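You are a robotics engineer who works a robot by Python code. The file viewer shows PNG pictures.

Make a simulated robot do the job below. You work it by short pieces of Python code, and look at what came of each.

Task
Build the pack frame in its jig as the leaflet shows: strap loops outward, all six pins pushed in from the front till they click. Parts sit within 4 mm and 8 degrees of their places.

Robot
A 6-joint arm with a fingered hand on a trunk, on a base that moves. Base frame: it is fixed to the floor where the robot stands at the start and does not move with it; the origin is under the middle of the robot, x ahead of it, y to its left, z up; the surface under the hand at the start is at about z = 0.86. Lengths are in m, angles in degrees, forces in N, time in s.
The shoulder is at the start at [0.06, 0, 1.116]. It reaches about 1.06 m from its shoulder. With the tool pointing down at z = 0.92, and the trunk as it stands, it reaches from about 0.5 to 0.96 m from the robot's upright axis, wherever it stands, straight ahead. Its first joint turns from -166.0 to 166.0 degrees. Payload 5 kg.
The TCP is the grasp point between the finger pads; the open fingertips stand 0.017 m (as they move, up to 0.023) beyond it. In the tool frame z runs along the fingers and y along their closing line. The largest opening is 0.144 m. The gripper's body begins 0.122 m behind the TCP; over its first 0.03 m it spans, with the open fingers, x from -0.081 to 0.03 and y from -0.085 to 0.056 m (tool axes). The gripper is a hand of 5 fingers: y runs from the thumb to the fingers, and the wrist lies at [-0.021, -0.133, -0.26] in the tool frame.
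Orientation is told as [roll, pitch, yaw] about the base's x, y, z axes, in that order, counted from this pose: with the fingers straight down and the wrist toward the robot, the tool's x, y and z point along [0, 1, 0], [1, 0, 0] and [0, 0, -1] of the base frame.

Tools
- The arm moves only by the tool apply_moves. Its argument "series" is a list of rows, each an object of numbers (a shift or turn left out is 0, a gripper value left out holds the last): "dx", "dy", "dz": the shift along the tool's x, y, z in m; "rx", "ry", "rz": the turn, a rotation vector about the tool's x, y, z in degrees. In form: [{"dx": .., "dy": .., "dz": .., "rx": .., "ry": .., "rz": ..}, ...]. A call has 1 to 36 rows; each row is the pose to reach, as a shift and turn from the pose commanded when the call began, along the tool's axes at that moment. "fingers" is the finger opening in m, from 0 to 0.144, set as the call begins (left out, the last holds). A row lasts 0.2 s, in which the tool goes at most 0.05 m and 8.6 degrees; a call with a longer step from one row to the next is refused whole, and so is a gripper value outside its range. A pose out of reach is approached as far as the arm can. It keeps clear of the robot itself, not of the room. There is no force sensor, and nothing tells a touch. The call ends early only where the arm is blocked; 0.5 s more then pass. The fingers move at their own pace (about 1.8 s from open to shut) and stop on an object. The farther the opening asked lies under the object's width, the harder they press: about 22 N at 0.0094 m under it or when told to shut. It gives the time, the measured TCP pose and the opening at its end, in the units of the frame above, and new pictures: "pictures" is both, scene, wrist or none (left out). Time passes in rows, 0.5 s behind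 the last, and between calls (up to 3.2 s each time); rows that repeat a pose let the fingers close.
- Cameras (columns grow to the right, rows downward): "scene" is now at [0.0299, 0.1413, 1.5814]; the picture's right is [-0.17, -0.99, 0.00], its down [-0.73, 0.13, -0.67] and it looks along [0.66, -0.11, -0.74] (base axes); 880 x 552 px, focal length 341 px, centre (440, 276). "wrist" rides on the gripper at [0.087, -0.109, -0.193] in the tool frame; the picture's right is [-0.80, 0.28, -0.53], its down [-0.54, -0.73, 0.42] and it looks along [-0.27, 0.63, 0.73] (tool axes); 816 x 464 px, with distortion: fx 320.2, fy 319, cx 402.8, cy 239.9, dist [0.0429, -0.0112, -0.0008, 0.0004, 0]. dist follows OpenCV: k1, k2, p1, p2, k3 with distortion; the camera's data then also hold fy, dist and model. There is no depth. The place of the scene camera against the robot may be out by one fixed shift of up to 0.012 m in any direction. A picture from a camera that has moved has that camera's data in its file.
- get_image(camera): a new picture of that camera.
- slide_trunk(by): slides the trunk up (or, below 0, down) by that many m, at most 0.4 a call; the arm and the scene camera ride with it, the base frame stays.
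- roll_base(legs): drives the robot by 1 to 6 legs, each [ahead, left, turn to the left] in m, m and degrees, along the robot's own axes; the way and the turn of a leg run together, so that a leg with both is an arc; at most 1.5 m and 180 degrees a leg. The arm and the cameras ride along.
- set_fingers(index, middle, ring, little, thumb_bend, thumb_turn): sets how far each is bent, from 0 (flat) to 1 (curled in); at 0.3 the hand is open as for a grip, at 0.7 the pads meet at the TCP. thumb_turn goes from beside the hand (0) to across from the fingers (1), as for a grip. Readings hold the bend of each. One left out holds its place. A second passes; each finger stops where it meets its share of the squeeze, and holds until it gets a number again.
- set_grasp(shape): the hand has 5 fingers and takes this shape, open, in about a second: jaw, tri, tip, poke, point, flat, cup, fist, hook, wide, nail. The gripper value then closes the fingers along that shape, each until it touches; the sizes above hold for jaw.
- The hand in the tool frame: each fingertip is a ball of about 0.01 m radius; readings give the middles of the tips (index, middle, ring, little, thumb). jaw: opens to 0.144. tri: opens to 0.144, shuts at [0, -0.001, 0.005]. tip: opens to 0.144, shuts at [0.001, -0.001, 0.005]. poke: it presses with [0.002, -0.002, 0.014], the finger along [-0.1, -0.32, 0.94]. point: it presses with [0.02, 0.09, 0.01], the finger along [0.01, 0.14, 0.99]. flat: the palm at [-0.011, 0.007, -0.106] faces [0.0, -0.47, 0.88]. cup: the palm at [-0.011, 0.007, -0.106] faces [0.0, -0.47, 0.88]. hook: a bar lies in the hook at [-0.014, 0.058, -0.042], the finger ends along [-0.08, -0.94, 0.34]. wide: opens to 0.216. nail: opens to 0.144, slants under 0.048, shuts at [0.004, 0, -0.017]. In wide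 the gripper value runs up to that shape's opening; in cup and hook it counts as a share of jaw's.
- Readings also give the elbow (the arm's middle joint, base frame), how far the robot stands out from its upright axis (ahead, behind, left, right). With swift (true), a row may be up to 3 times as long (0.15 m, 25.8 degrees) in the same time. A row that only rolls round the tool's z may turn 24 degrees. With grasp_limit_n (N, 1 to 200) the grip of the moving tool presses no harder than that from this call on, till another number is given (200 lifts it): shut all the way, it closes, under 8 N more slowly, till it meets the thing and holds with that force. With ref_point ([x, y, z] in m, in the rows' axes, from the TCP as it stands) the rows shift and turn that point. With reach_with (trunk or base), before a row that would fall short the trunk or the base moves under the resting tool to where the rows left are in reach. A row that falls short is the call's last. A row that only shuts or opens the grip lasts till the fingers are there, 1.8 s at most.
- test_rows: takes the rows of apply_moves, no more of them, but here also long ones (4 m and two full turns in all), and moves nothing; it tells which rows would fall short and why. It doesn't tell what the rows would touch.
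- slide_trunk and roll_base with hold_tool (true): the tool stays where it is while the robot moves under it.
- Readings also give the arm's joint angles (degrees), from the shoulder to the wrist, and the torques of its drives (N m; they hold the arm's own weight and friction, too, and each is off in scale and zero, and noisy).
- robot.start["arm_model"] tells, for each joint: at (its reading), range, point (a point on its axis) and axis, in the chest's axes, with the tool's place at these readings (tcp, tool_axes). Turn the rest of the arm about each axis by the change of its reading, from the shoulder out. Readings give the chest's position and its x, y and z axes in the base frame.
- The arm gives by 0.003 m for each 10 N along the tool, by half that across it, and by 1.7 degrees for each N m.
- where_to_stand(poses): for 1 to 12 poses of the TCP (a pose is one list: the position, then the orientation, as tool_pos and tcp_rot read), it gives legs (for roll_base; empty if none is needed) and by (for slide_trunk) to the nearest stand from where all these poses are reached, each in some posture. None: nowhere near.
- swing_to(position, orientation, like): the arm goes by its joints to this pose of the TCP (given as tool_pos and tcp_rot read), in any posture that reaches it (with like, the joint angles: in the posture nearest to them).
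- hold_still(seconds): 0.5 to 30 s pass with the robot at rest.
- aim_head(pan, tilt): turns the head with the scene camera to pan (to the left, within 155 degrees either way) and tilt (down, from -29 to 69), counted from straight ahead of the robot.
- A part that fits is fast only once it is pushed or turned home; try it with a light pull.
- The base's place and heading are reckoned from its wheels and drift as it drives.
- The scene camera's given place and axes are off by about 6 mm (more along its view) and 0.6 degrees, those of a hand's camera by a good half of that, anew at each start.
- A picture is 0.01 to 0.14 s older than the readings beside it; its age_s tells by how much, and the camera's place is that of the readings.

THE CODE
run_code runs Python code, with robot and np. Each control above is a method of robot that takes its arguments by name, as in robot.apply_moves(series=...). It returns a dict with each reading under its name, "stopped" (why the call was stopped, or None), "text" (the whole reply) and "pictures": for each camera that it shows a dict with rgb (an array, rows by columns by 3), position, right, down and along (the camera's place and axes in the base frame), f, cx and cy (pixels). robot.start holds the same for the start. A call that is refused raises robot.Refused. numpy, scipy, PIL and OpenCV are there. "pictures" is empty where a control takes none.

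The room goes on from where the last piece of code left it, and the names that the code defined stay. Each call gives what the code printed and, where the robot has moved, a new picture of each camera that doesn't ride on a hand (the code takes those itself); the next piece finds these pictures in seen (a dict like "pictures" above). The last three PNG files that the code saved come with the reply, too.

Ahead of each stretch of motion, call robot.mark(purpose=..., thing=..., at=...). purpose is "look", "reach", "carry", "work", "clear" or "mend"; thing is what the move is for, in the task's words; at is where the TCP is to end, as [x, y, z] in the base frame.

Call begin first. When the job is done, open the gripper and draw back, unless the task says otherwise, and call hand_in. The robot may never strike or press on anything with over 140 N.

Request:
begin()

```text
The code runs in /workdir/runs/start0.
time_s: 0.0
tool_pos: [0.5343, 0.0684, 1.1822]
tcp_rot: [0.1, 0.0, 0.0]
opening: 0.1437
shape: jaw
bend: [0.3, 0.3, 0.3, 0.3, 0.3, 0.97]
fingertips: [[0.0102, 0.0817, 0.005], [-0.0158, 0.0811, 0.0061], [-0.0384, 0.084, -0.0001], [-0.0618, 0.0795, -0.0256], [-0.0002, -0.0836, 0.0033]]
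joint angles: [-7.8, -17.3, 0.0, 115.9, -20.4, 52.3, -2.8]
joint torques: [-1.64, -14.58, 0.15, -19.62, -0.72, -1.76, -0.13]
elbow: [-0.0038, -0.0079, 1.4669]
trunk travel left (down, up): [-0.525, 0.065]
robot x, y, heading: [-0.0005, -0.0007, 0.2]
stands out: [0.642, 0.319, 0.319, 0.319]
chest position: [0.0007, 0.0003, 1.1151]
chest axes: [[1.0, 0.0, -0.0004], [0.0, 1.0, -0.0005], [0.0004, 0.0005, 1.0]]
head pan, tilt: [-9.7, 48.1]
at 0 s; pictures: scene
```

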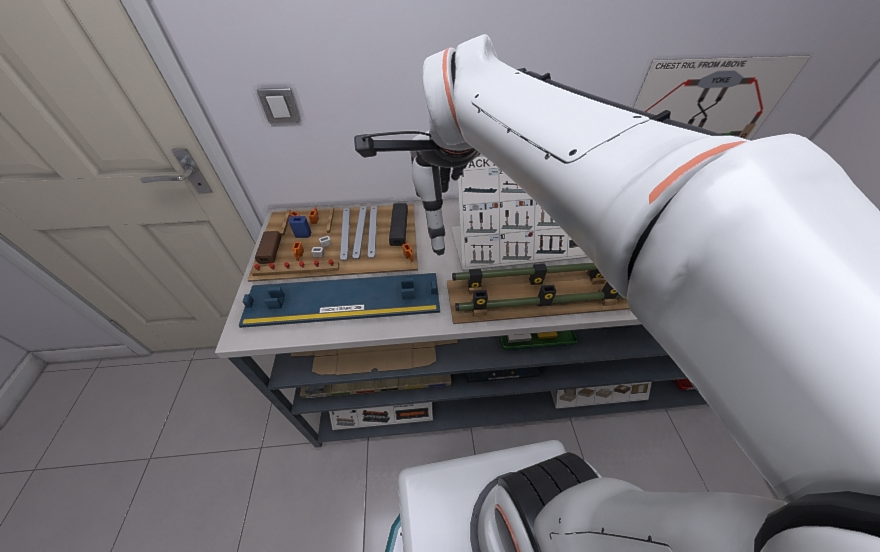

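```python
from PIL import Image
import cv2, json
print({k:v for k,v in robot.start.items() if k not in('pictures','text')})
s=robot.get_image(camera='scene')
w=robot.get_image(camera='wrist')
print(s.keys()); print(s['text'])
ps=s['pictures']['scene']; pw=w['pictures']['wrist']
print({k:v for k,v in ps.items() if k!='rgb'})
print({k:v for k,v in pw.items() if k!='rgb'})
Image.fromarray(pw['rgb']).save('w0.png')
Image.fromarray(ps['rgb']).crop((220,140,660,360)).resize((1760,880),Image.LANCZOS).save('s0.png')
```

```text
{'stopped': None, 'time_s': 0.0, 'tool_pos': [0.5343, 0.0684, 1.1822], 'tcp_rot': [0.1, 0.0, 0.0], 'opening': 0.1437, 'shape': 'jaw', 'bend': [0.3, 0.3, 0.3, 0.3, 0.3, 0.97], 'fingertips': [[0.0102, 0.0817, 0.005], [-0.0158, 0.0811, 0.0061], [-0.0384, 0.084, -0.0001], [-0.0618, 0.0795, -0.0256], [-0.0002, -0.0836, 0.0033]], 'joint angles': [-7.8, -17.3, 0.0, 115.9, -20.4, 52.3, -2.8], 'joint torques': [-1.64, -14.58, 0.15, -19.62, -0.72, -1.76, -0.13], 'elbow': [-0.0038, -0.0079, 1.4669], 'trunk travel left (down, up)': [-0.525, 0.065], 'robot x, y, heading': [-0.0005, -0.0007, 0.2], 'stands out': [0.642, 0.319, 0.319, 0.319], 'chest position': [0.0007, 0.0003, 1.1151], 'chest axes': [[1.0, 0.0, -0.0004], [0.0, 1.0, -0.0005], [0.0004, 0.0005, 1.0]], 'head pan, tilt': [-9.7, 48.1], 'arm_model': {'at': [-7.79, -17.31, 0.0, 115.91, -20.41, 52.25, -2.84], 'range': [[-164.0, 164.0], [-84.0, 118.0], [0.0, 0.0], [2.0, 147.0], [-164.0, 164.0], [-164.0, 164.0], [-172.0, 172.0]], 'point': [[0.0596, -0.0005, -0.1714], [0.0596, -0.0006, 0.0003], [0.0283, -0.0049, 0.1016], [-0.0078, -0.0099, 0.3496], [0.1266, 0.0084, 0.3687], [0.3999, 0.0458, 0.3271], [0.4421, 0.0459, 0.2712]], 'axis': [[0.0004, 0.0005, -1.0], [-0.1355, 0.9908, 0.0005], [0.0, 0.0, 0.0], [-0.1355, 0.9908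, 0.0005], [0.9797, 0.1341, -0.1492], [0.3354, 0.8651, -0.3729], [0.6022, 0.0006, -0.7983]], 'slides': [False, False, False, False, False, False, False], 'tcp': [0.5334, 0.0673, 0.067], 'tool_axes': [[-0.0001, 1.0, 0.0007], [1.0, 0.0001, 0.0005], [0.0005, 0.0007, -1.0]]}}
dict_keys(['stopped', 'text', 'taken', 'pictures'])
taken
{'position': array([0.0299, 0.1413, 1.5814]), 'right': array([-1.690e-01, -9.856e-01,  6.000e-04]), 'down': array([-0.7343,  0.1255, -0.6671]), 'along': array([ 0.6574, -0.1132, -0.745 ]), 'f': 340.6, 'cx': 440.0, 'cy': 276.0, 'age_s': 0.052}
{'position': array([0.4255, 0.1546, 1.3735]), 'right': array([ 0.2833, -0.7962,  0.5346]), 'down': array([-0.726 , -0.5423, -0.4229]), 'along': array([ 0.6267, -0.2683, -0.7317]), 'f': 320.2, 'cx': 402.8, 'cy': 239.9, 'fy': 319.0, 'dist': array([ 0.0429, -0.0112, -0.0008,  0.0004,  0.    ]), 'model': 'radial', 'age_s': 0.025}
at 0 s; pictures: w0.png, s0.png
```

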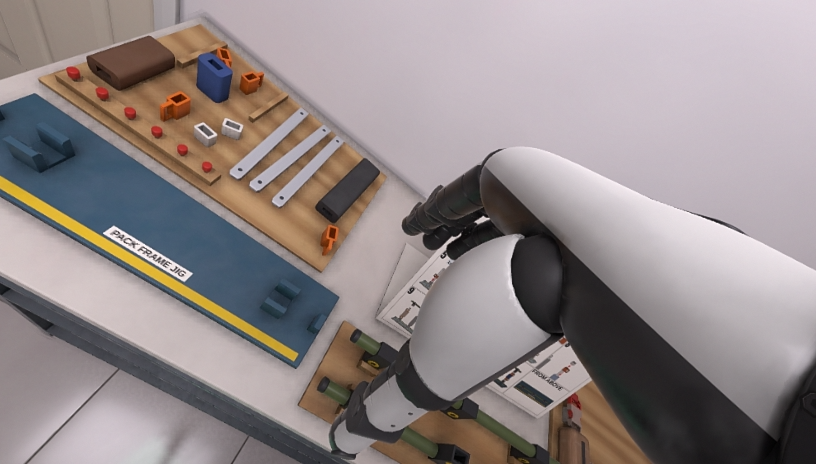

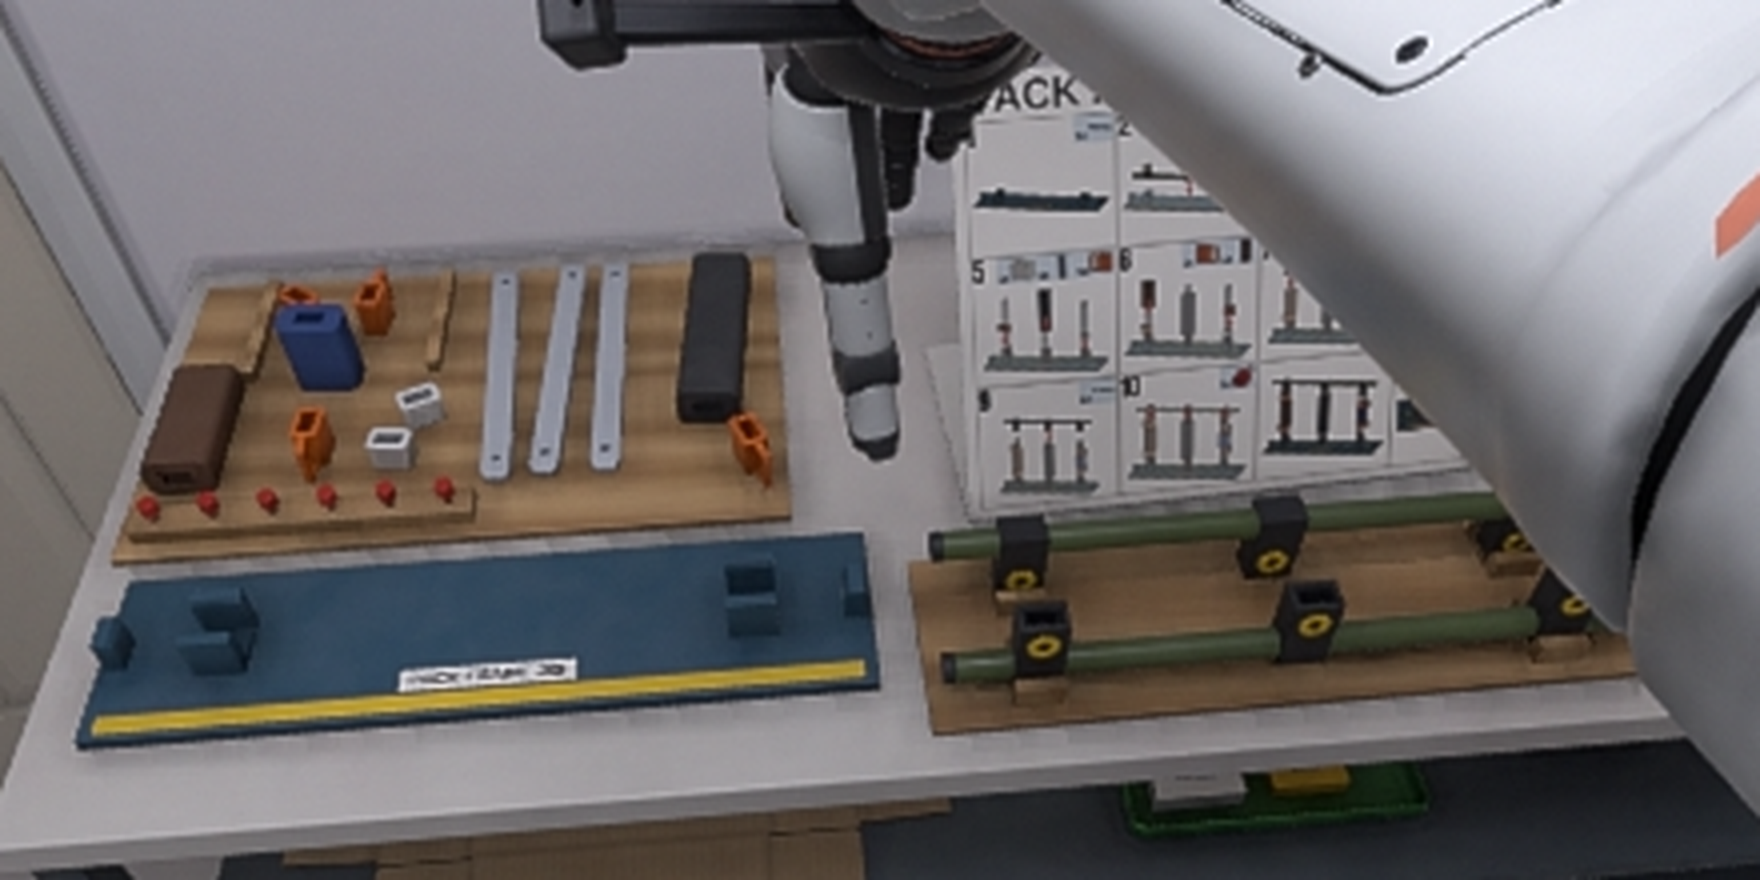

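```python
from scipy.spatial.transform import Rotation as Rot, Slerp
R0=np.array([[0,1,0],[1,0,0],[0,0,-1.]]).T
def rpy2R(rpy): return Rot.from_euler('xyz',rpy,degrees=True).as_matrix()@R0
def R2rpy(R): return Rot.from_matrix(R@R0.T).as_euler('xyz',degrees=True)
def camR(c): return np.array([c['right'],c['down'],c['along']]).T
def ray(c,u,v):
    if 'dist' in c:
        K=np.array([[c['f'],0,c['cx']],[0,c['fy'],c['cy']],[0,0,1]])
        x,y=cv2.undistortPoints(np.array([[[u,v]]],float),K,np.array(c['dist']))[0,0]
    else: x,y=(u-c['cx'])/c['f'],(v-c['cy'])/c['f']
    d=camR(c)@np.array([x,y,1]); return d/np.linalg.norm(d)
def onz(c,u,v,z):
    d=ray(c,u,v);p=np.array(c['position']);return p+d*(z-p[2])/d[2]
def proj(c,P):
    P=np.atleast_2d(np.array(P,float)); q=(P-c['position'])@camR(c)
    x=q[:,0]/q[:,2];y=q[:,1]/q[:,2]
    if 'dist' in c:
        k1,k2,p1,p2,k3=c['dist'];r2=x*x+y*y;g=1+k1*r2+k2*r2*r2+k3*r2**3
        x,y=x*g+2*p1*x*y+p2*(r2+2*x*x),y*g+p1*(r2+2*y*y)+2*p2*x*y
    return np.stack([c['cx']+c['f']*x,c['cy']+c.get('fy',c['f'])*y],1)
def tri(obs):
    A=np.zeros((3,3));b=np.zeros(3)
    for c,u,v in obs:
        d=ray(c,u,v);M=np.eye(3)-np.outer(d,d);A+=M;b+=M@np.array(c['position'])
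    P=np.linalg.solve(A,b)
    return P,[np.round(proj(c,P)[0]-[u,v],1) for c,u,v in obs]
np.set_printoptions(precision=4,suppress=True,linewidth=160)
for n,(u,v) in dict(tblFL=(216,353),tblF=(640,319),jigFL=(239,326),jigFR=(440,311),jigBR=(436,273),jigBL=(253,285),trayFL=(248,281),trayFR=(417,270),trayBR=(414,204),trayBL=(272,212),leafBL=(462,270),railFL=(453,323),railBL=(447,281)).items():
    print(n,onz(ps,u,v,0.86))
print(tri([(ps,239,326),(pw,0,0)]))
print(tri([(ps,440,311),(pw,298,366)]))
print(tri([(ps,436,273),(pw,339,297)]))
print(tri([(ps,417,270),(pw,322,271)]))
print(tri([(ps,248,281),(pw,39,80)]))
print(tri([(ps,414,204),(pw,386,177)]))
print(robot.start['text'])
```

```text
tblFL [0.5149 0.5948 0.86  ]
tblF [ 0.435  -0.4471  0.86  ]
jigFL [0.5854 0.5578 0.86  ]
jigFR [0.5459 0.0524 0.86  ]
jigBR [0.6798 0.041  0.86  ]
jigBL [0.7209 0.5491 0.86  ]
trayFL [0.7386 0.5657 0.86  ]
trayFR [0.7006 0.0932 0.86  ]
trayBR [1.0158 0.0643 0.86  ]
trayBL [1.0524 0.5478 0.86  ]
leafBL [ 0.6787 -0.0349  0.86  ]
railFL [0.5036 0.0262 0.86  ]
railBL [0.6446 0.0155 0.86  ]
(array([0.6624, 0.5652, 0.9083]), [array([ -4.8, -35.2]), array([-44.4,  65.9])])
(array([0.5443, 0.0507, 0.8632]), [array([ 0.8, -0.3]), array([-1.4, -0.3])])
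(array([0.6649, 0.0428, 0.8769]), [array([ 0.2, -0.1]), array([-0.4, -0.1])])
(array([0.6951, 0.0905, 0.8672]), [array([ 1.1, -0.4]), array([-1.8, -0.6])])
(array([0.7405, 0.5646, 0.8531]), [array([1.6, 1.1]), array([-2.1, -3.9])])
(array([0.9347, 0.0722, 0.9183]), [array([-0.5,  0.4]), array([0.9, 0.1])])
time_s: 0.0
tool_pos: [0.5343, 0.0684, 1.1822]
tcp_rot: [0.1, 0.0, 0.0]
opening: 0.1437
shape: jaw
bend: [0.3, 0.3, 0.3, 0.3, 0.3, 0.97]
fingertips: [[0.0102, 0.0817, 0.005], [-0.0158, 0.0811, 0.0061], [-0.0384, 0.084, -0.0001], [-0.0618, 0.0795, -0.0256], [-0.0002, -0.0836, 0.0033]]
joint angles: [-7.8, -17.3, 0.0, 115.9, -20.4, 52.3, -2.8]
joint torques: [-1.64, -14.58, 0.15, -19.62, -0.72, -1.76, -0.13]
elbow: [-0.0038, -0.0079, 1.4669]
trunk travel left (down, up): [-0.525, 0.065]
robot x, y, heading: [-0.0005, -0.0007, 0.2]
stands out: [0.642, 0.319, 0.319, 0.319]
chest position: [0.0007, 0.0003, 1.1151]
chest axes: [[1.0, 0.0, -0.0004], [0.0, 1.0, -0.0005], [0.0004, 0.0005, 1.0]]
head pan, tilt: [-9.7, 48.1]
at 0 s; pictures: none, as the robot has not moved
```

```python
Image.fromarray(pw['rgb']).crop((300,200,660,464)).resize((1440,1056),Image.LANCZOS).save('w0.png')
Image.fromarray(ps['rgb']).crop((430,140,650,340)).resize((1320,1200),Image.LANCZOS).save('s0.png')
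am=robot.start['arm_model']
AT=np.array(am['at']);PT=np.array(am['point']);AX=np.array(am['axis']);RNG=np.array(am['range'])
T0=np.eye(4);T0[:3,:3]=np.array(am['tool_axes']).T;T0[:3,3]=am['tcp']
u,_,vt=np.linalg.svd(T0[:3,:3]);T0[:3,:3]=u@vt
JI=[0,1,3,4,5,6]
def fk_all(q):
    T=np.eye(4);pts=[]
    for i in range(7):
        if i==2: continue
        pts.append((T@np.r_[PT[i],1])[:3])
        R=Rot.from_rotvec(AX[i]/np.linalg.norm(AX[i])*np.radians(q[i]-AT[i])).as_matrix()
        M=np.eye(4);M[:3,:3]=R;M[:3,3]=PT[i]-R@PT[i];T=T@M
    return T@T0,np.array(pts)
def fk(q): return fk_all(q)[0]
print(fk(AT))
print(robot.test_rows(series=[{'dx':-0.2}])['text'])
```

```text
[[-0.0001  1.      0.0005  0.5334]
 [ 1.      0.0001  0.0007  0.0673]
 [ 0.0007  0.0005 -1.      0.067 ]
 [ 0.      0.      0.      1.    ]]
every row is in reach
fingertips at the last pose, as now bent (base frame): [[0.615, -0.123, 1.177], [0.616, -0.148, 1.176], [0.617, -0.171, 1.182], [0.614, -0.193, 1.208], [0.451, -0.132, 1.179]]
at 0 s; pictures: scene, w0.png, s0.png
```

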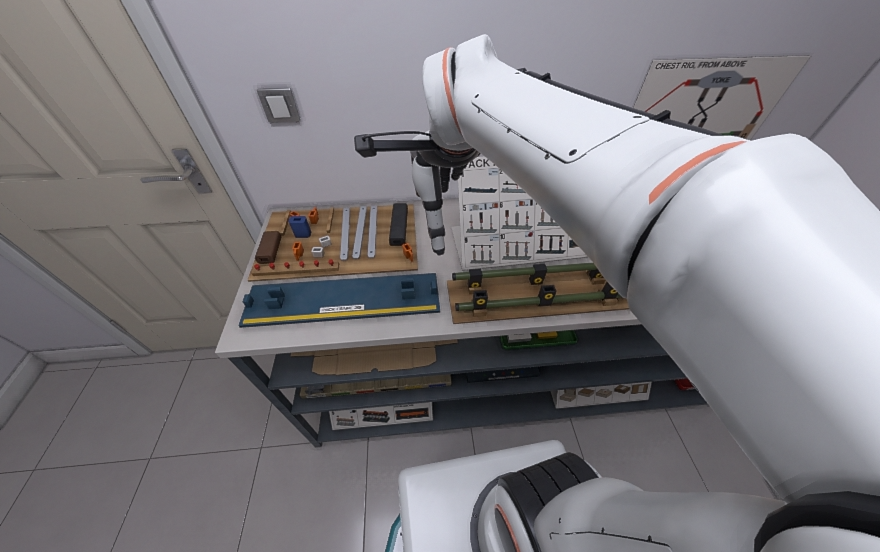

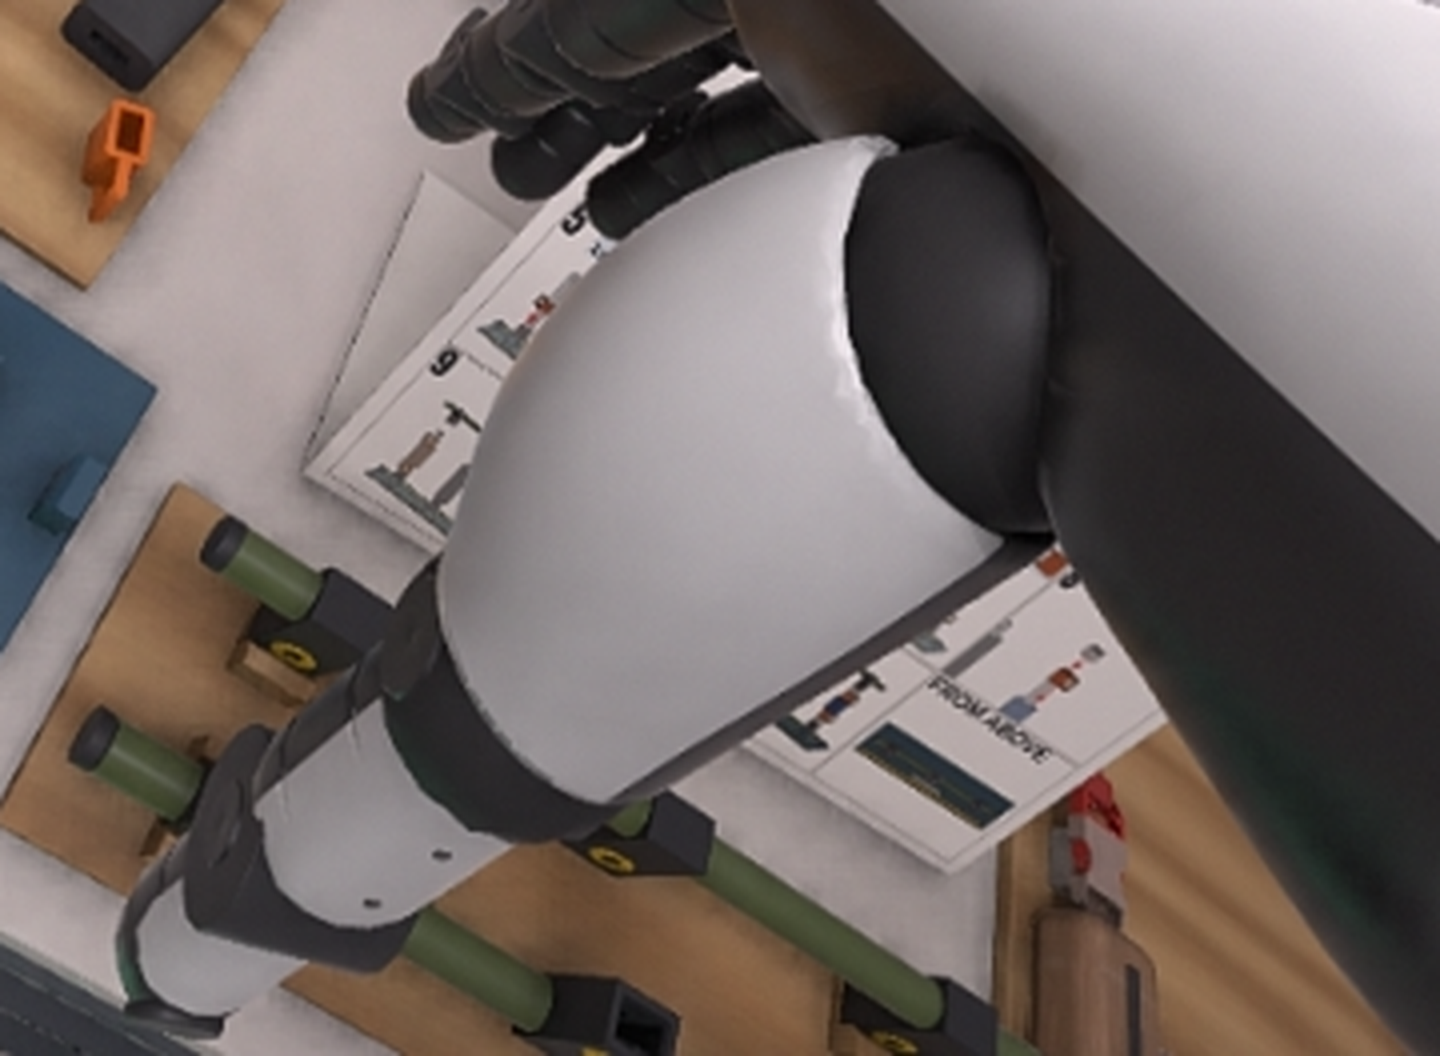

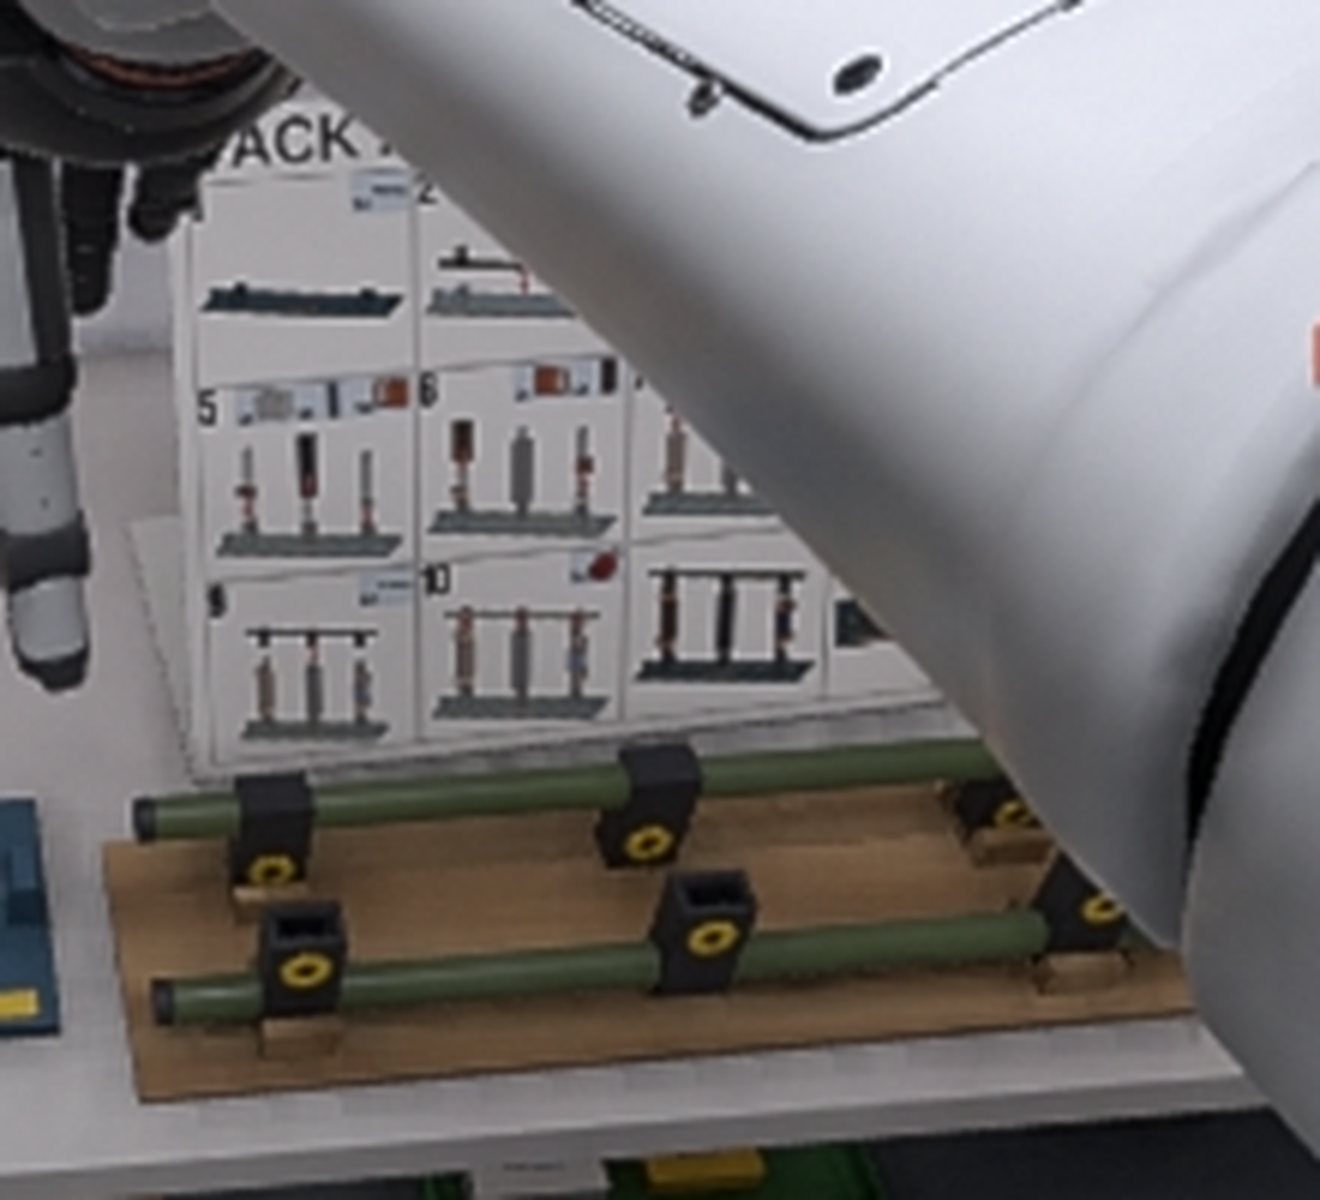

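```python
A,_=tri([(ps,461.8,270),(pw,376.5,317.5)]);print(A,_)
B,_=tri([(ps,466.2,240.3),(pw,411.2,290.5)]);print(B,_)
C,_=tri([(ps,464.5,208.3),(pw,443.5,255)]);print(C,_)
D=onz(pw,537,418,A[2]);print(D)
e1=(D-A)/np.linalg.norm(D-A); e2=C-A; e2-=e1*(e1@e2); e2/=np.linalg.norm(e2); n=np.cross(e1,e2)
def onplane(c,u,v,P,n):
    d=ray(c,u,v);p=np.array(c['position']);return p+d*((P-p)@n)/(d@n)
TL=onplane(ps,459,155,A,n);print(TL,e1,e2,n,np.linalg.norm(D-A),(TL-A)@e2)
Rt=rpy2R(robot.start['tcp_rot']);pt=np.array(robot.start['tool_pos'])
CAM_R=Rt.T@camR(pw);CAM_P=Rt.T@(pw['position']-pt);print(CAM_R,CAM_P)
```

```text
[ 0.6667 -0.0329  0.8753] [array([ 0.7, -0.5]), array([-1.3, -0.1])]
[ 0.7066 -0.0485  0.9483] [array([ 0.1, -0. ]), array([-0.1, -0. ])]
[ 0.7459 -0.0473  1.0261] [array([-0.2,  0.4]), array([ 0.7, -0.2])]
[ 0.6563 -0.4443  0.8753]
[ 0.8093 -0.0412  1.1458] [-0.0252 -0.9997  0.    ] [ 0.4666 -0.0117  0.8844] [-0.8841  0.0223  0.4668] 0.4115408286132012 0.3058556829469842
[[-0.7953 -0.543  -0.2696]
 [ 0.2833 -0.726   0.6267]
 [-0.536   0.422   0.7312]] [ 0.0865 -0.1088 -0.1911]
at 0 s; pictures: none, as the robot has not moved
```

```python
from scipy.optimize import minimize, least_squares
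from scipy import ndimage
poly=np.array([(402,225),(440,185),(480,165),(500,148),(540,148),(816,280),(816,464),(650,464),(562,335),(450,400),(375,445),(335,464),(330,425),(410,345),(420,290),(445,255),(425,248)],np.int32)
mask=np.zeros((464,816),np.uint8);cv2.fillPoly(mask,[poly],1)
big=np.ones((464+1200,816+1200),np.uint8);big[600:1064,600:1416]=mask
sd=ndimage.distance_transform_edt(big==0)-ndimage.distance_transform_edt(big==1)
def freeness(uv): return ndimage.map_coordinates(sd,[np.clip(uv[:,1]+600,0,1663),np.clip(uv[:,0]+600,0,2015)],order=1)
def wcam(p,R):
    c=dict(pw);c.pop('rgb');M=R@CAM_R;c.update(position=p+R@CAM_P,right=M[:,0],down=M[:,1],along=M[:,2]);return c
CH=np.array([0.0007,0.0003,1.1151])
G=np.array([A+e1*a+e2*b for a in np.linspace(0,0.41,7) for b in np.linspace(0,0.30,6)])
def q7(x): return np.array([x[0],x[1],0,x[2],x[3],x[4],x[5]])
def cost(x,verb=False):
    T=fk(q7(x));p=T[:3,3]+CH;R=T[:3,:3];c=wcam(p,R)
    uv=proj(c,G);fr=freeness(uv)
    g=uv.reshape(7,6,2);sx=np.linalg.norm(np.diff(g,axis=0),axis=2)/68.3;sy=np.linalg.norm(np.diff(g,axis=1),axis=2)/60
    sc=min(sx.min(),sy.min())*0.5+0.25*(sx.mean()+sy.mean())
    tips=p+np.array([[0.01,0.09,0.01],[-0.06,0.09,-0.02],[0,-0.09,0.01]])@R.T
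    pen=np.sum(np.maximum(0,5-fr)**2)*1e-3+100*np.sum(np.maximum(0,0.06-(tips-A)@n)**2)*10+1000*np.sum(np.maximum(0,1.0-tips[:,2])**2)
    if verb: print('p',p,'rpy',R2rpy(R),'sc',sx.min(),sy.min(),sx.mean(),sy.mean(),'fr',fr.min(),'cam',c['position'])
    return -sc+pen+2e-5*np.sum((q7(x)-AT)**2)
rng=np.random.default_rng(0);res=[]
for k in range(12):
    x0=AT[JI]+rng.normal(0,20,6)+[30,0,0,0,0,0]
    r=minimize(cost,x0,method='L-BFGS-B',bounds=[(a+5,b-5) for a,b in RNG[JI]]);res.append((r.fun,r.x))
res.sort(key=lambda t:t[0])
for f,x in res[:6]: print(f,x);cost(x,True)
```

```text
-2.5514015354285478e+39 [-159.      112.9695  142.     -158.9494 -158.9494  166.9469]
p [0.0997 0.2147 0.9598] rpy [161.9534 -83.185  -68.3062] sc 0.5764243283018823 0.5107724114778804 1.2084597725660362e+52 2.8298675131289234e+52 fr -973.013874515672 cam [0.0204 0.0314 0.8333]
-2.4496104265859496e+39 [ 44.7935  23.668  122.9343  24.0032 -20.7658  17.2301]
p [ 0.5247 -0.4405  0.8921] rpy [ 19.6064 -10.2024 -72.3949] sc 1.365430803071932 1.2586954168444735 2.5671014602495e+28 3.005709081172129e+28 fr -973.013874515672 cam [ 0.4976 -0.2979  1.0786]
-1.1268501321303315e+39 [-158.948   112.9916  141.9998 -158.9879 -158.948   166.9705]
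p [0.1    0.2147 0.9596] rpy [161.7375 -83.2199 -68.1174] sc 0.5781031354340597 0.508481113171896 1.2481388785686432e+60 2.9227846424996e+60 fr -973.013874515672 cam [0.0205 0.0314 0.8333]
-1.884413384872206e+38 [ 58.2359   8.9893 123.054  -44.57    52.1543  10.284 ]
p [ 0.2065 -0.3942  0.932 ] rpy [-23.3354  26.5281 -73.1889] sc 0.9007175293480921 0.6582781142025741 1.0203947343735489e+43 2.3894729265501732e+43 fr -973.013874515672 cam [ 0.3451 -0.3165  1.1069]
-1.3704513069707615e+37 [ 18.1268  19.8376  76.0887 -21.2057 -10.5877  66.6862]
p [ 0.8927 -0.2024  1.4194] rpy [ 56.7343 -39.3627 -56.3763] sc 0.9526789195507553 0.42421302988023457 2.005615237486377e+31 2.3482889266340493e+31 fr -973.013874515672 cam [ 0.6903 -0.101   1.4874]
-6.008330204911009e+36 [ 45.4494  41.9982  86.7387 -14.0912  -1.3421  -8.76  ]
p [ 0.6259 -0.5733  0.9069] rpy [-18.6635 -12.3396 -26.2295] sc 0.49749458735281893 1.2032342518506132 7.367572032668875e+34 4.313187169982435e+34 fr -973.013874515672 cam [ 0.5644 -0.3834  1.0335]
at 0 s; pictures: none, as the robot has not moved
```

```python
def cost(x,verb=False):
    T=fk(q7(x));p=T[:3,3]+CH;R=T[:3,:3];c=wcam(p,R)
    qq=(G-c['position'])@camR(c)
    if qq[:,2].min()<0.1: return 1e3-qq[:,2].min()
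    c.pop('dist')
    uv=proj(c,G);fr=freeness(uv)
    g=uv.reshape(7,6,2);sx=np.linalg.norm(np.diff(g,axis=0),axis=2)/68.3;sy=np.linalg.norm(np.diff(g,axis=1),axis=2)/60
    sc=min(1.5,min(sx.min(),sy.min())*0.7+0.15*(sx.mean()+sy.mean()))
    tips=p+np.array([[0.01,0.09,0.01],[-0.06,0.09,-0.02],[0,-0.09,0.01]])@R.T
    pen=np.sum(np.maximum(0,8-fr)**2)*1e-3+100*np.sum(np.maximum(0,0.06-(tips-A)@n)**2)*10+1000*np.sum(np.maximum(0,1.0-tips[:,2])**2)
    if verb: print('p',p,'rpy',R2rpy(R),'sc',sx.min(),sy.min(),sx.mean(),sy.mean(),'fr',fr.min(),'cam',c['position'])
    return -sc+pen+2e-5*np.sum((q7(x)-AT)**2)
res=[]
for k in range(16):
    x0=AT[JI]+rng.normal(0,15,6)+[30,0,0,0,0,0]
    r=minimize(cost,x0,method='Powell',bounds=[(a+5,b-5) for a,b in RNG[JI]]) if 0 else minimize(cost,x0,method='Nelder-Mead',options=dict(maxfev=2000));res.append((r.fun,r.x))
res.sort(key=lambda t:t[0])
for f,x in res[:6]: print(f,x);cost(x,True)
```

```text
-0.663277725626463 [ 12.0088 -11.0165 125.8984 -69.0282  -3.2974 -10.4551]
p [ 0.6529 -0.1598  1.1893] rpy [-65.0075   6.6167  43.2565] sc 0.7020644245755275 0.7951984601106156 0.8997419245259477 1.053269081396568 fr 7.532627954464374 cam [ 0.4306 -0.0809  1.2041]
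-0.652045580995734 [  5.1349  -5.8638 118.8114 -74.7709  10.1523  -6.3647]
p [ 0.6829 -0.1414  1.1972] rpy [-63.7757   7.4696  38.0539] sc 0.645450594401319 0.8032021480813206 0.8979127830751297 1.1123036957938846 fr 7.657526072766586 cam [ 0.4694 -0.0423  1.2181]
-0.5760388247790711 [ 28.4473 -10.3123 115.0458 -17.4162  32.1176   4.2245]
p [ 0.5575 -0.2659  1.174 ] rpy [  0.324  -10.9873 -34.5222] sc 0.5133901141398358 0.4995588404985708 0.9660154157634291 0.7893655700385048 fr 7.5129923072253195 cam [ 0.4879 -0.1143  1.3414]
-0.5279063359358853 [ 26.4983 -24.6178 123.0635 -28.4041  37.0796  10.0236]
p [ 0.4899 -0.2431  1.2126] rpy [ -3.6359 -14.5531 -35.3847] sc 0.46891282794967176 0.4689128818395904 0.8529369450263551 0.7104075596427971 fr 7.814048589648792 cam [ 0.4231 -0.0749  1.3646]
-0.5260003650802605 [ 23.7934  -5.3571  98.5128 -16.9055  46.0144 -36.5247]
p [ 0.594  -0.2584  1.2533] rpy [-22.5136  -5.5458  -3.4869] sc 0.5019062694375951 0.5239435152961924 0.8038992080309585 0.7139898120951246 fr 7.574770027953947 cam [ 0.4814 -0.0981  1.3856]
-0.5162783238998887 [ 29.7063 -30.9805 129.9867 -25.7624  34.1481  13.6101]
p [ 0.4562 -0.2426  1.2004] rpy [  0.981  -16.0573 -41.0407] sc 0.46768953596736423 0.46768953539093033 0.8640217406736694 0.7177294764440117 fr 7.924460131185181 cam [ 0.3918 -0.0762  1.3554]
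at 0 s; pictures: none, as the robot has not moved
```

```python
import time, pickle
class S: pass
S.p=np.array(robot.start['tool_pos']);S.R=rpy2R([0,0,0]);S.last=robot.start;S.log=[];S.pics={}
def path(wps,v=0.04,w=7.0,start=None,ease=True):
    """wps: list of (p,R). piecewise path with eased ends; returns list of poses"""
    P=[(S.p,S.R) if start is None else start]+[(np.array(p,float),R) for p,R in wps]
    seg=[max(np.linalg.norm(b[0]-a[0])/v,np.degrees(Rot.from_matrix(a[1].T@b[1]).magnitude())/w,1e-6) for a,b in zip(P,P[1:])]
    cum=np.r_[0,np.cumsum(seg)];L=cum[-1]
    N=int(np.ceil(L+(1 if ease and L>1.5 else 0)));N=max(N,1)
    if ease and N>2:
        st=np.ones(N);st[0]=st[-1]=0.5
    else: st=np.ones(N)
    ts=np.cumsum(st)/st.sum()*L;out=[]
    for t in ts:
        i=min(np.searchsorted(cum,t,side='right')-1,len(seg)-1);f=min(1,(t-cum[i])/seg[i]);a,b=P[i],P[i+1]
        out.append((a[0]+f*(b[0]-a[0]),a[1]@Rot.from_rotvec(f*Rot.from_matrix(a[1].T@b[1]).as_rotvec()).as_matrix()))
    return out
def rows(poses):
    out=[]
    for p,R in poses:
        d=S.R.T@(p-S.p);r=Rot.from_matrix(S.R.T@R).as_rotvec(degrees=True)
        out.append(dict(dx=float(d[0]),dy=float(d[1]),dz=float(d[2]),rx=float(r[0]),ry=float(r[1]),rz=float(r[2])))
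    return out
def meas(r=None):
    r=r or S.last;return np.array(r['tool_pos']),rpy2R(r['tcp_rot'])
def show(r):
    p,R=meas(r)
    print('t',r['time_s'],'stop',r['stopped'],'pos',p,'rpy',r['tcp_rot'],'err mm',np.round((p-S.p)*1e3,1),'deg',np.round(Rot.from_matrix(R@S.R.T).as_rotvec(degrees=True),2),'open',r['opening'],'q',r['joint angles'],'tq',r['joint torques'])
def run(poses,**kw):
    while poses:
        ch,poses=poses[:36],poses[36:]
        r=robot.apply_moves(series=rows(ch),**kw);S.last=r;S.log.append({k:v for k,v in r.items() if k!='pictures'})
        S.p,S.R=ch[-1]
        show(r)
        if r['stopped']:
            print(r['text']);S.p,S.R=meas(r);break
    return r
def go(wps,v=0.04,w=7.0,**kw): return run(path(wps,v,w),**kw)
def snap(name,cam='wrist',scale=1):
    c=robot.get_image(camera=cam)['pictures'][cam];c['tp'],c['tR']=meas();c['cp'],c['cR']=S.p.copy(),S.R.copy();c['rd']={k:v for k,v in S.last.items() if k!='pictures'};S.pics[name]=c;return c
def view(c,fn,box=None,k=2,pts=None,grid=0):
    im=Image.fromarray(c['rgb'] if isinstance(c,dict) else c)
    if box is None: box=(0,0)+im.size
    box=tuple(int(b) for b in box)
    im=im.crop(box);im=im.resize((int(im.width*k),int(im.height*k)),Image.BICUBIC);a=np.array(im)
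    if grid:
        for u in range(-(-box[0]//grid)*grid,box[2],grid):
            X=int((u-box[0]+.5)*k);cv2.line(a,(X,0),(X,10),(255,255,0),1);cv2.putText(a,str(u),(X+2,20),0,0.4,(255,255,0),1)
        for v in range(-(-box[1]//grid)*grid,box[3],grid):
            Y=int((v-box[1]+.5)*k);cv2.line(a,(0,Y),(10,Y),(255,255,0),1);cv2.putText(a,str(v),(12,Y+4),0,0.4,(255,255,0),1)
    if pts is not None:
        for u,v in pts: cv2.drawMarker(a,(int((u-box[0]+.5)*k),int((v-box[1]+.5)*k)),(0,255,0),cv2.MARKER_CROSS,9,1)
    Image.fromarray(a).save(fn)
tp=np.array([0.635,-0.175,1.19]);tR=rpy2R([-55,3,30])
for rp,pp in (([-55,3,30],[0.635,-0.175,1.19]),([-65,6.6,43.3],[0.653,-0.16,1.19])):
    c=wcam(np.array(pp),rpy2R(rp));print(freeness(proj(c,G)).min(),proj(c,G[[0,5,36,41]]))
tp=np.array([0.653,-0.16,1.19]);tR=rpy2R([-65,6.6,43.3])
ps_=path([(tp,tR)]);print(len(ps_),robot.test_rows(series=rows(ps_))['text'])
```

```text
-14.809964515890805 [[ 89.0456  44.0452]
 [423.6203 110.3864]
 [138.6055 409.0822]
 [374.3136 400.6179]]
-9.781357627919078 [[109.1015   2.3148]
 [425.9674 156.921 ]
 [ -9.7814 429.9273]
 [302.2159 456.4233]]
13 would fall short: row 12, 13 (row 12: the arm can't take that pose from this posture; short by 0.005 m and 2.0 degrees; another posture of the arm reaches the last pose; with reach_with the robot looks for a place from which the rows are in reach)
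fingertips at the last pose, as now bent (base frame): [[0.711, -0.107, 1.171], [0.721, -0.113, 1.193], [0.727, -0.113, 1.216], [0.717, -0.102, 1.247], [0.594, -0.219, 1.199]]
at 0 s; pictures: scene
```

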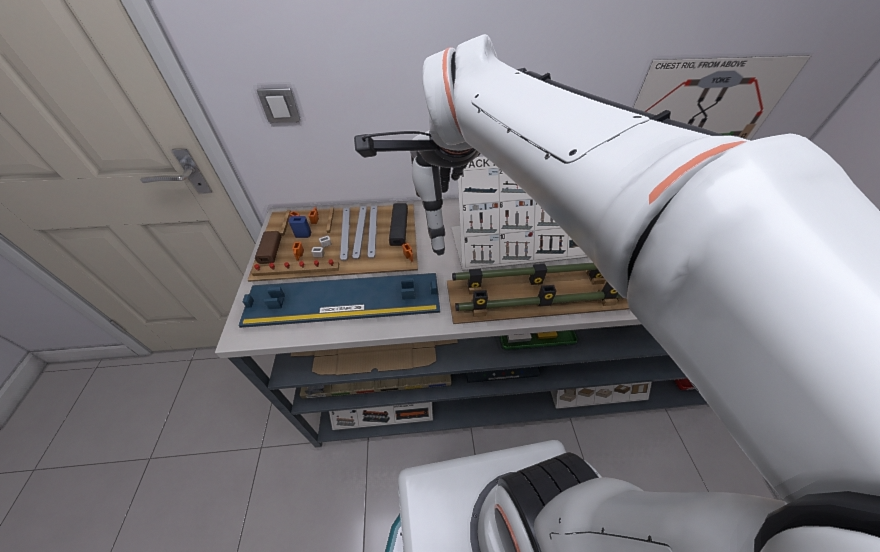

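```python
def cost(x,verb=False):
    T=fk(q7(x));p=T[:3,3]+CH;R=T[:3,:3];c=wcam(p,R)
    qq=(G-c['position'])@camR(c)
    if qq[:,2].min()<0.1 or np.abs(qq[:,:2]/qq[:,2:]).max()>2: return 1e3-qq[:,2].min()
    uv=proj(c,G);fr=freeness(uv)
    g=uv.reshape(7,6,2);sx=np.linalg.norm(np.diff(g,axis=0),axis=2)/68.3;sy=np.linalg.norm(np.diff(g,axis=1),axis=2)/60
    sc=min(1.5,min(sx.min(),sy.min())*0.7+0.15*(sx.mean()+sy.mean()))
    tips=p+np.array([[0.01,0.09,0.01],[-0.06,0.09,-0.02],[0,-0.09,0.01]])@R.T
    pen=np.sum(np.maximum(0,3-fr)**2)*1e-3+100*np.sum(np.maximum(0,0.06-(tips-A)@n)**2)*10+1000*np.sum(np.maximum(0,1.0-tips[:,2])**2)+0.01*max(0,22-x[4])**2
    if verb: print('p',p,'rpy',R2rpy(R),'sc',sx.min(),sy.min(),sx.mean(),sy.mean(),'fr',fr.min(),'cam',c['position'])
    return -sc+pen+1e-5*np.sum((q7(x)-AT)**2)
res=[]
for k in range(14):
    x0=np.array([5,-6,118,-70,25,-10])+rng.normal(0,8,6)
    r=minimize(cost,x0,method='Nelder-Mead',options=dict(maxfev=2000));res.append((r.fun,r.x))
res.sort(key=lambda t:t[0])
for f,x in res[:5]: print(f,x);cost(x,True)
```

```text
-0.737087329761234 [ -0.0201   2.6072  97.54   -31.8764  40.3371 -85.9118]
p [ 0.712  -0.1103  1.2352] rpy [-59.7367  33.2957  51.5506] sc 0.793069672109542 0.8416360889217612 0.8521363651783376 0.8993519125166066 fr 2.3791345561754724 cam [ 0.4994 -0.0425  1.313 ]
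-0.7039268709368076 [ -0.0041 -12.92   119.0571 -37.4462  21.9414 -62.4843]
p [ 0.6441 -0.0981  1.2252] rpy [-65.3348  21.1343  47.0517] sc 0.7095345918986071 0.7671567654102205 0.8044401435670637 0.9037194456466203 fr 2.5042666719748468 cam [ 0.4217 -0.0292  1.2655]
-0.7027501216624749 [ -1.5037  -4.5986 116.2729 -67.2531  21.7369 -26.9138]
p [ 0.6811 -0.1105  1.1972] rpy [-66.4748  18.2476  39.706 ] sc 0.6580451177258211 0.7895431846140707 0.8503062381685902 1.0310595233796735 fr 2.6675351574037904 cam [ 0.4668 -0.0157  1.2283]
-0.6927122967374749 [ -0.4868  -4.111  112.7048 -62.291   21.8582 -23.4294]
p [ 0.6913 -0.1133  1.2172] rpy [-62.698   10.4952  36.1282] sc 0.6201982199703245 0.7968261486788998 0.8532954985537186 1.096343483435616 fr 2.721622993780784 cam [ 0.4829 -0.0059  1.2476]
-0.6926957627696829 [  0.0485  -3.8683 111.4341 -59.9568  21.7805 -23.3833]
p [ 0.695  -0.1155  1.2238] rpy [-61.4772   8.324   35.1146] sc 0.6122394367490919 0.8019806267802635 0.8584334089291273 1.1194889421618264 fr 2.6995888964115693 cam [ 0.4883 -0.0049  1.2547]
at 0 s; pictures: none, as the robot has not moved
```

```python
S.pics['w0']=dict(pw,tp=pt,tR=Rt,cp=S.p.copy(),cR=S.R.copy());S.pics['s0']=ps
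tp=np.array([0.681,-0.111,1.20]);tR=rpy2R([-65.5,18,39.5])
ps_=path([(tp,tR)],w=7.5);t=robot.test_rows(series=rows(ps_))['text'];print(t)
if t.startswith('every'):
    robot.mark(purpose='look',thing='leaflet',at=tp.tolist())
    run(ps_)
    c=snap('leaf');view(c,'a.png',(0,0,480,464),3)
```

```text
every row is in reach
fingertips at the last pose, as now bent (base frame): [[0.738, -0.065, 1.166], [0.751, -0.069, 1.186], [0.76, -0.067, 1.208], [0.756, -0.051, 1.239], [0.621, -0.164, 1.225]]
t 3.5 stop None pos [ 0.6788 -0.11    1.2016] rpy [-65.5, 18.1, 39.6] err mm [-2.2  1.   1.6] deg [-0.06  0.08  0.1 ] open 0.1437 q [-1.4, -5.1, 0.0, 115.5, -62.5, 22.7, -31.6] tq [-0.87, -19.65, 0.31, -19.67, -1.06, -1.09, 0.01]
at 4 s; pictures: scene, a.png
```

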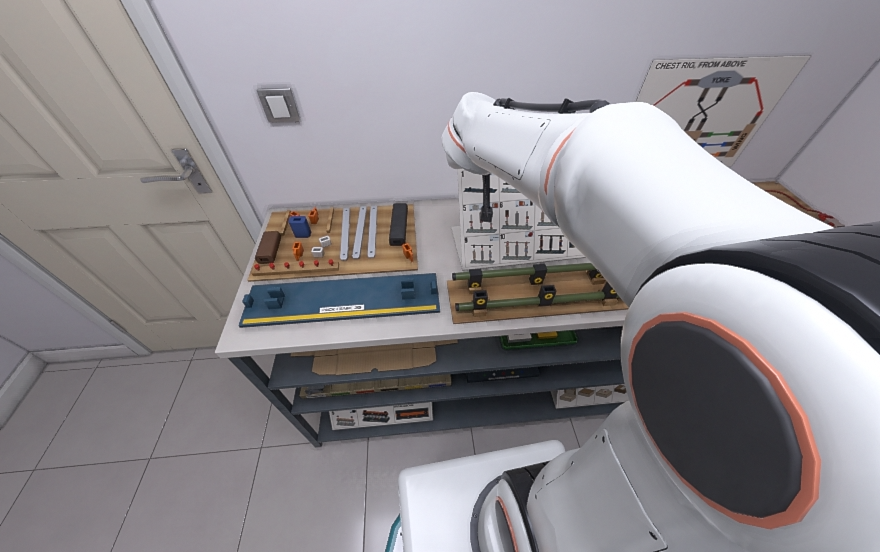

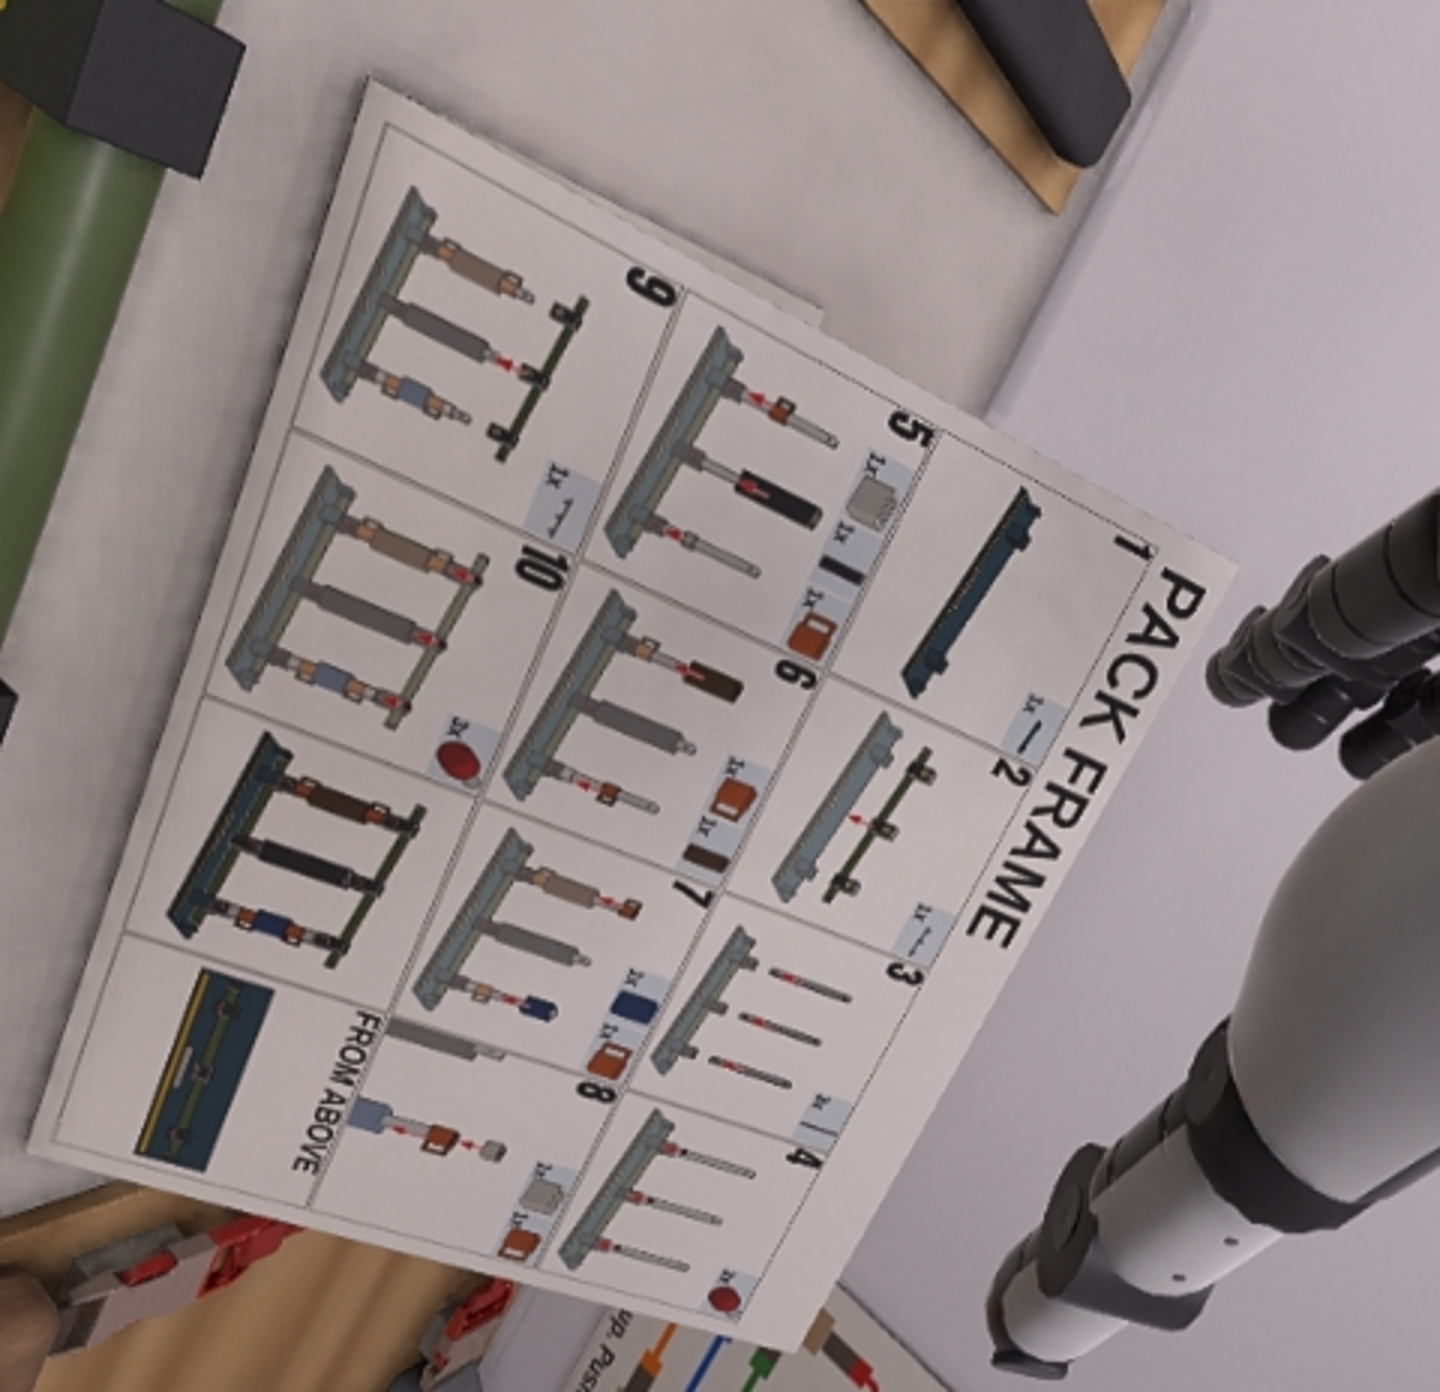

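```python
c=S.pics['leaf']
fr=[robot.get_image(camera='wrist')['pictures']['wrist']['rgb'].astype(float) for _ in range(5)]
avg=np.mean(fr,0).astype(np.uint8)
K=np.array([[c['f'],0,c['cx']],[0,c['fy'],c['cy']],[0,0,1]])
src=np.array([[1238,567],[795,1352],[28,1148],[369,76]])/3-0.33
un=cv2.undistortPoints(src.reshape(-1,1,2),K,c['dist']).reshape(-1,2)
W,H=2400,1800
Hm=cv2.getPerspectiveTransform(np.float32([[0,0],[W,0],[W,H],[0,H]]),np.float32(un))
gx,gy=np.meshgrid(np.arange(W),np.arange(H));q=np.stack([gx,gy,np.ones_like(gx)],-1)@Hm.T
uv=proj(c,(q.reshape(-1,3)/q.reshape(-1,3)[:,2:])@camR(c).T+c['position']).reshape(H,W,2).astype(np.float32)
out=cv2.remap(avg,uv[...,0],uv[...,1],cv2.INTER_LANCZOS4)
out=np.clip(out*1.3,0,255).astype(np.uint8)
Image.fromarray(out[150:720]).save('a.png');Image.fromarray(out[680:1260]).save('b.png');Image.fromarray(out[1200:]).save('c.png')
```

```text
at 4 s; pictures: none, as the robot has not moved
```

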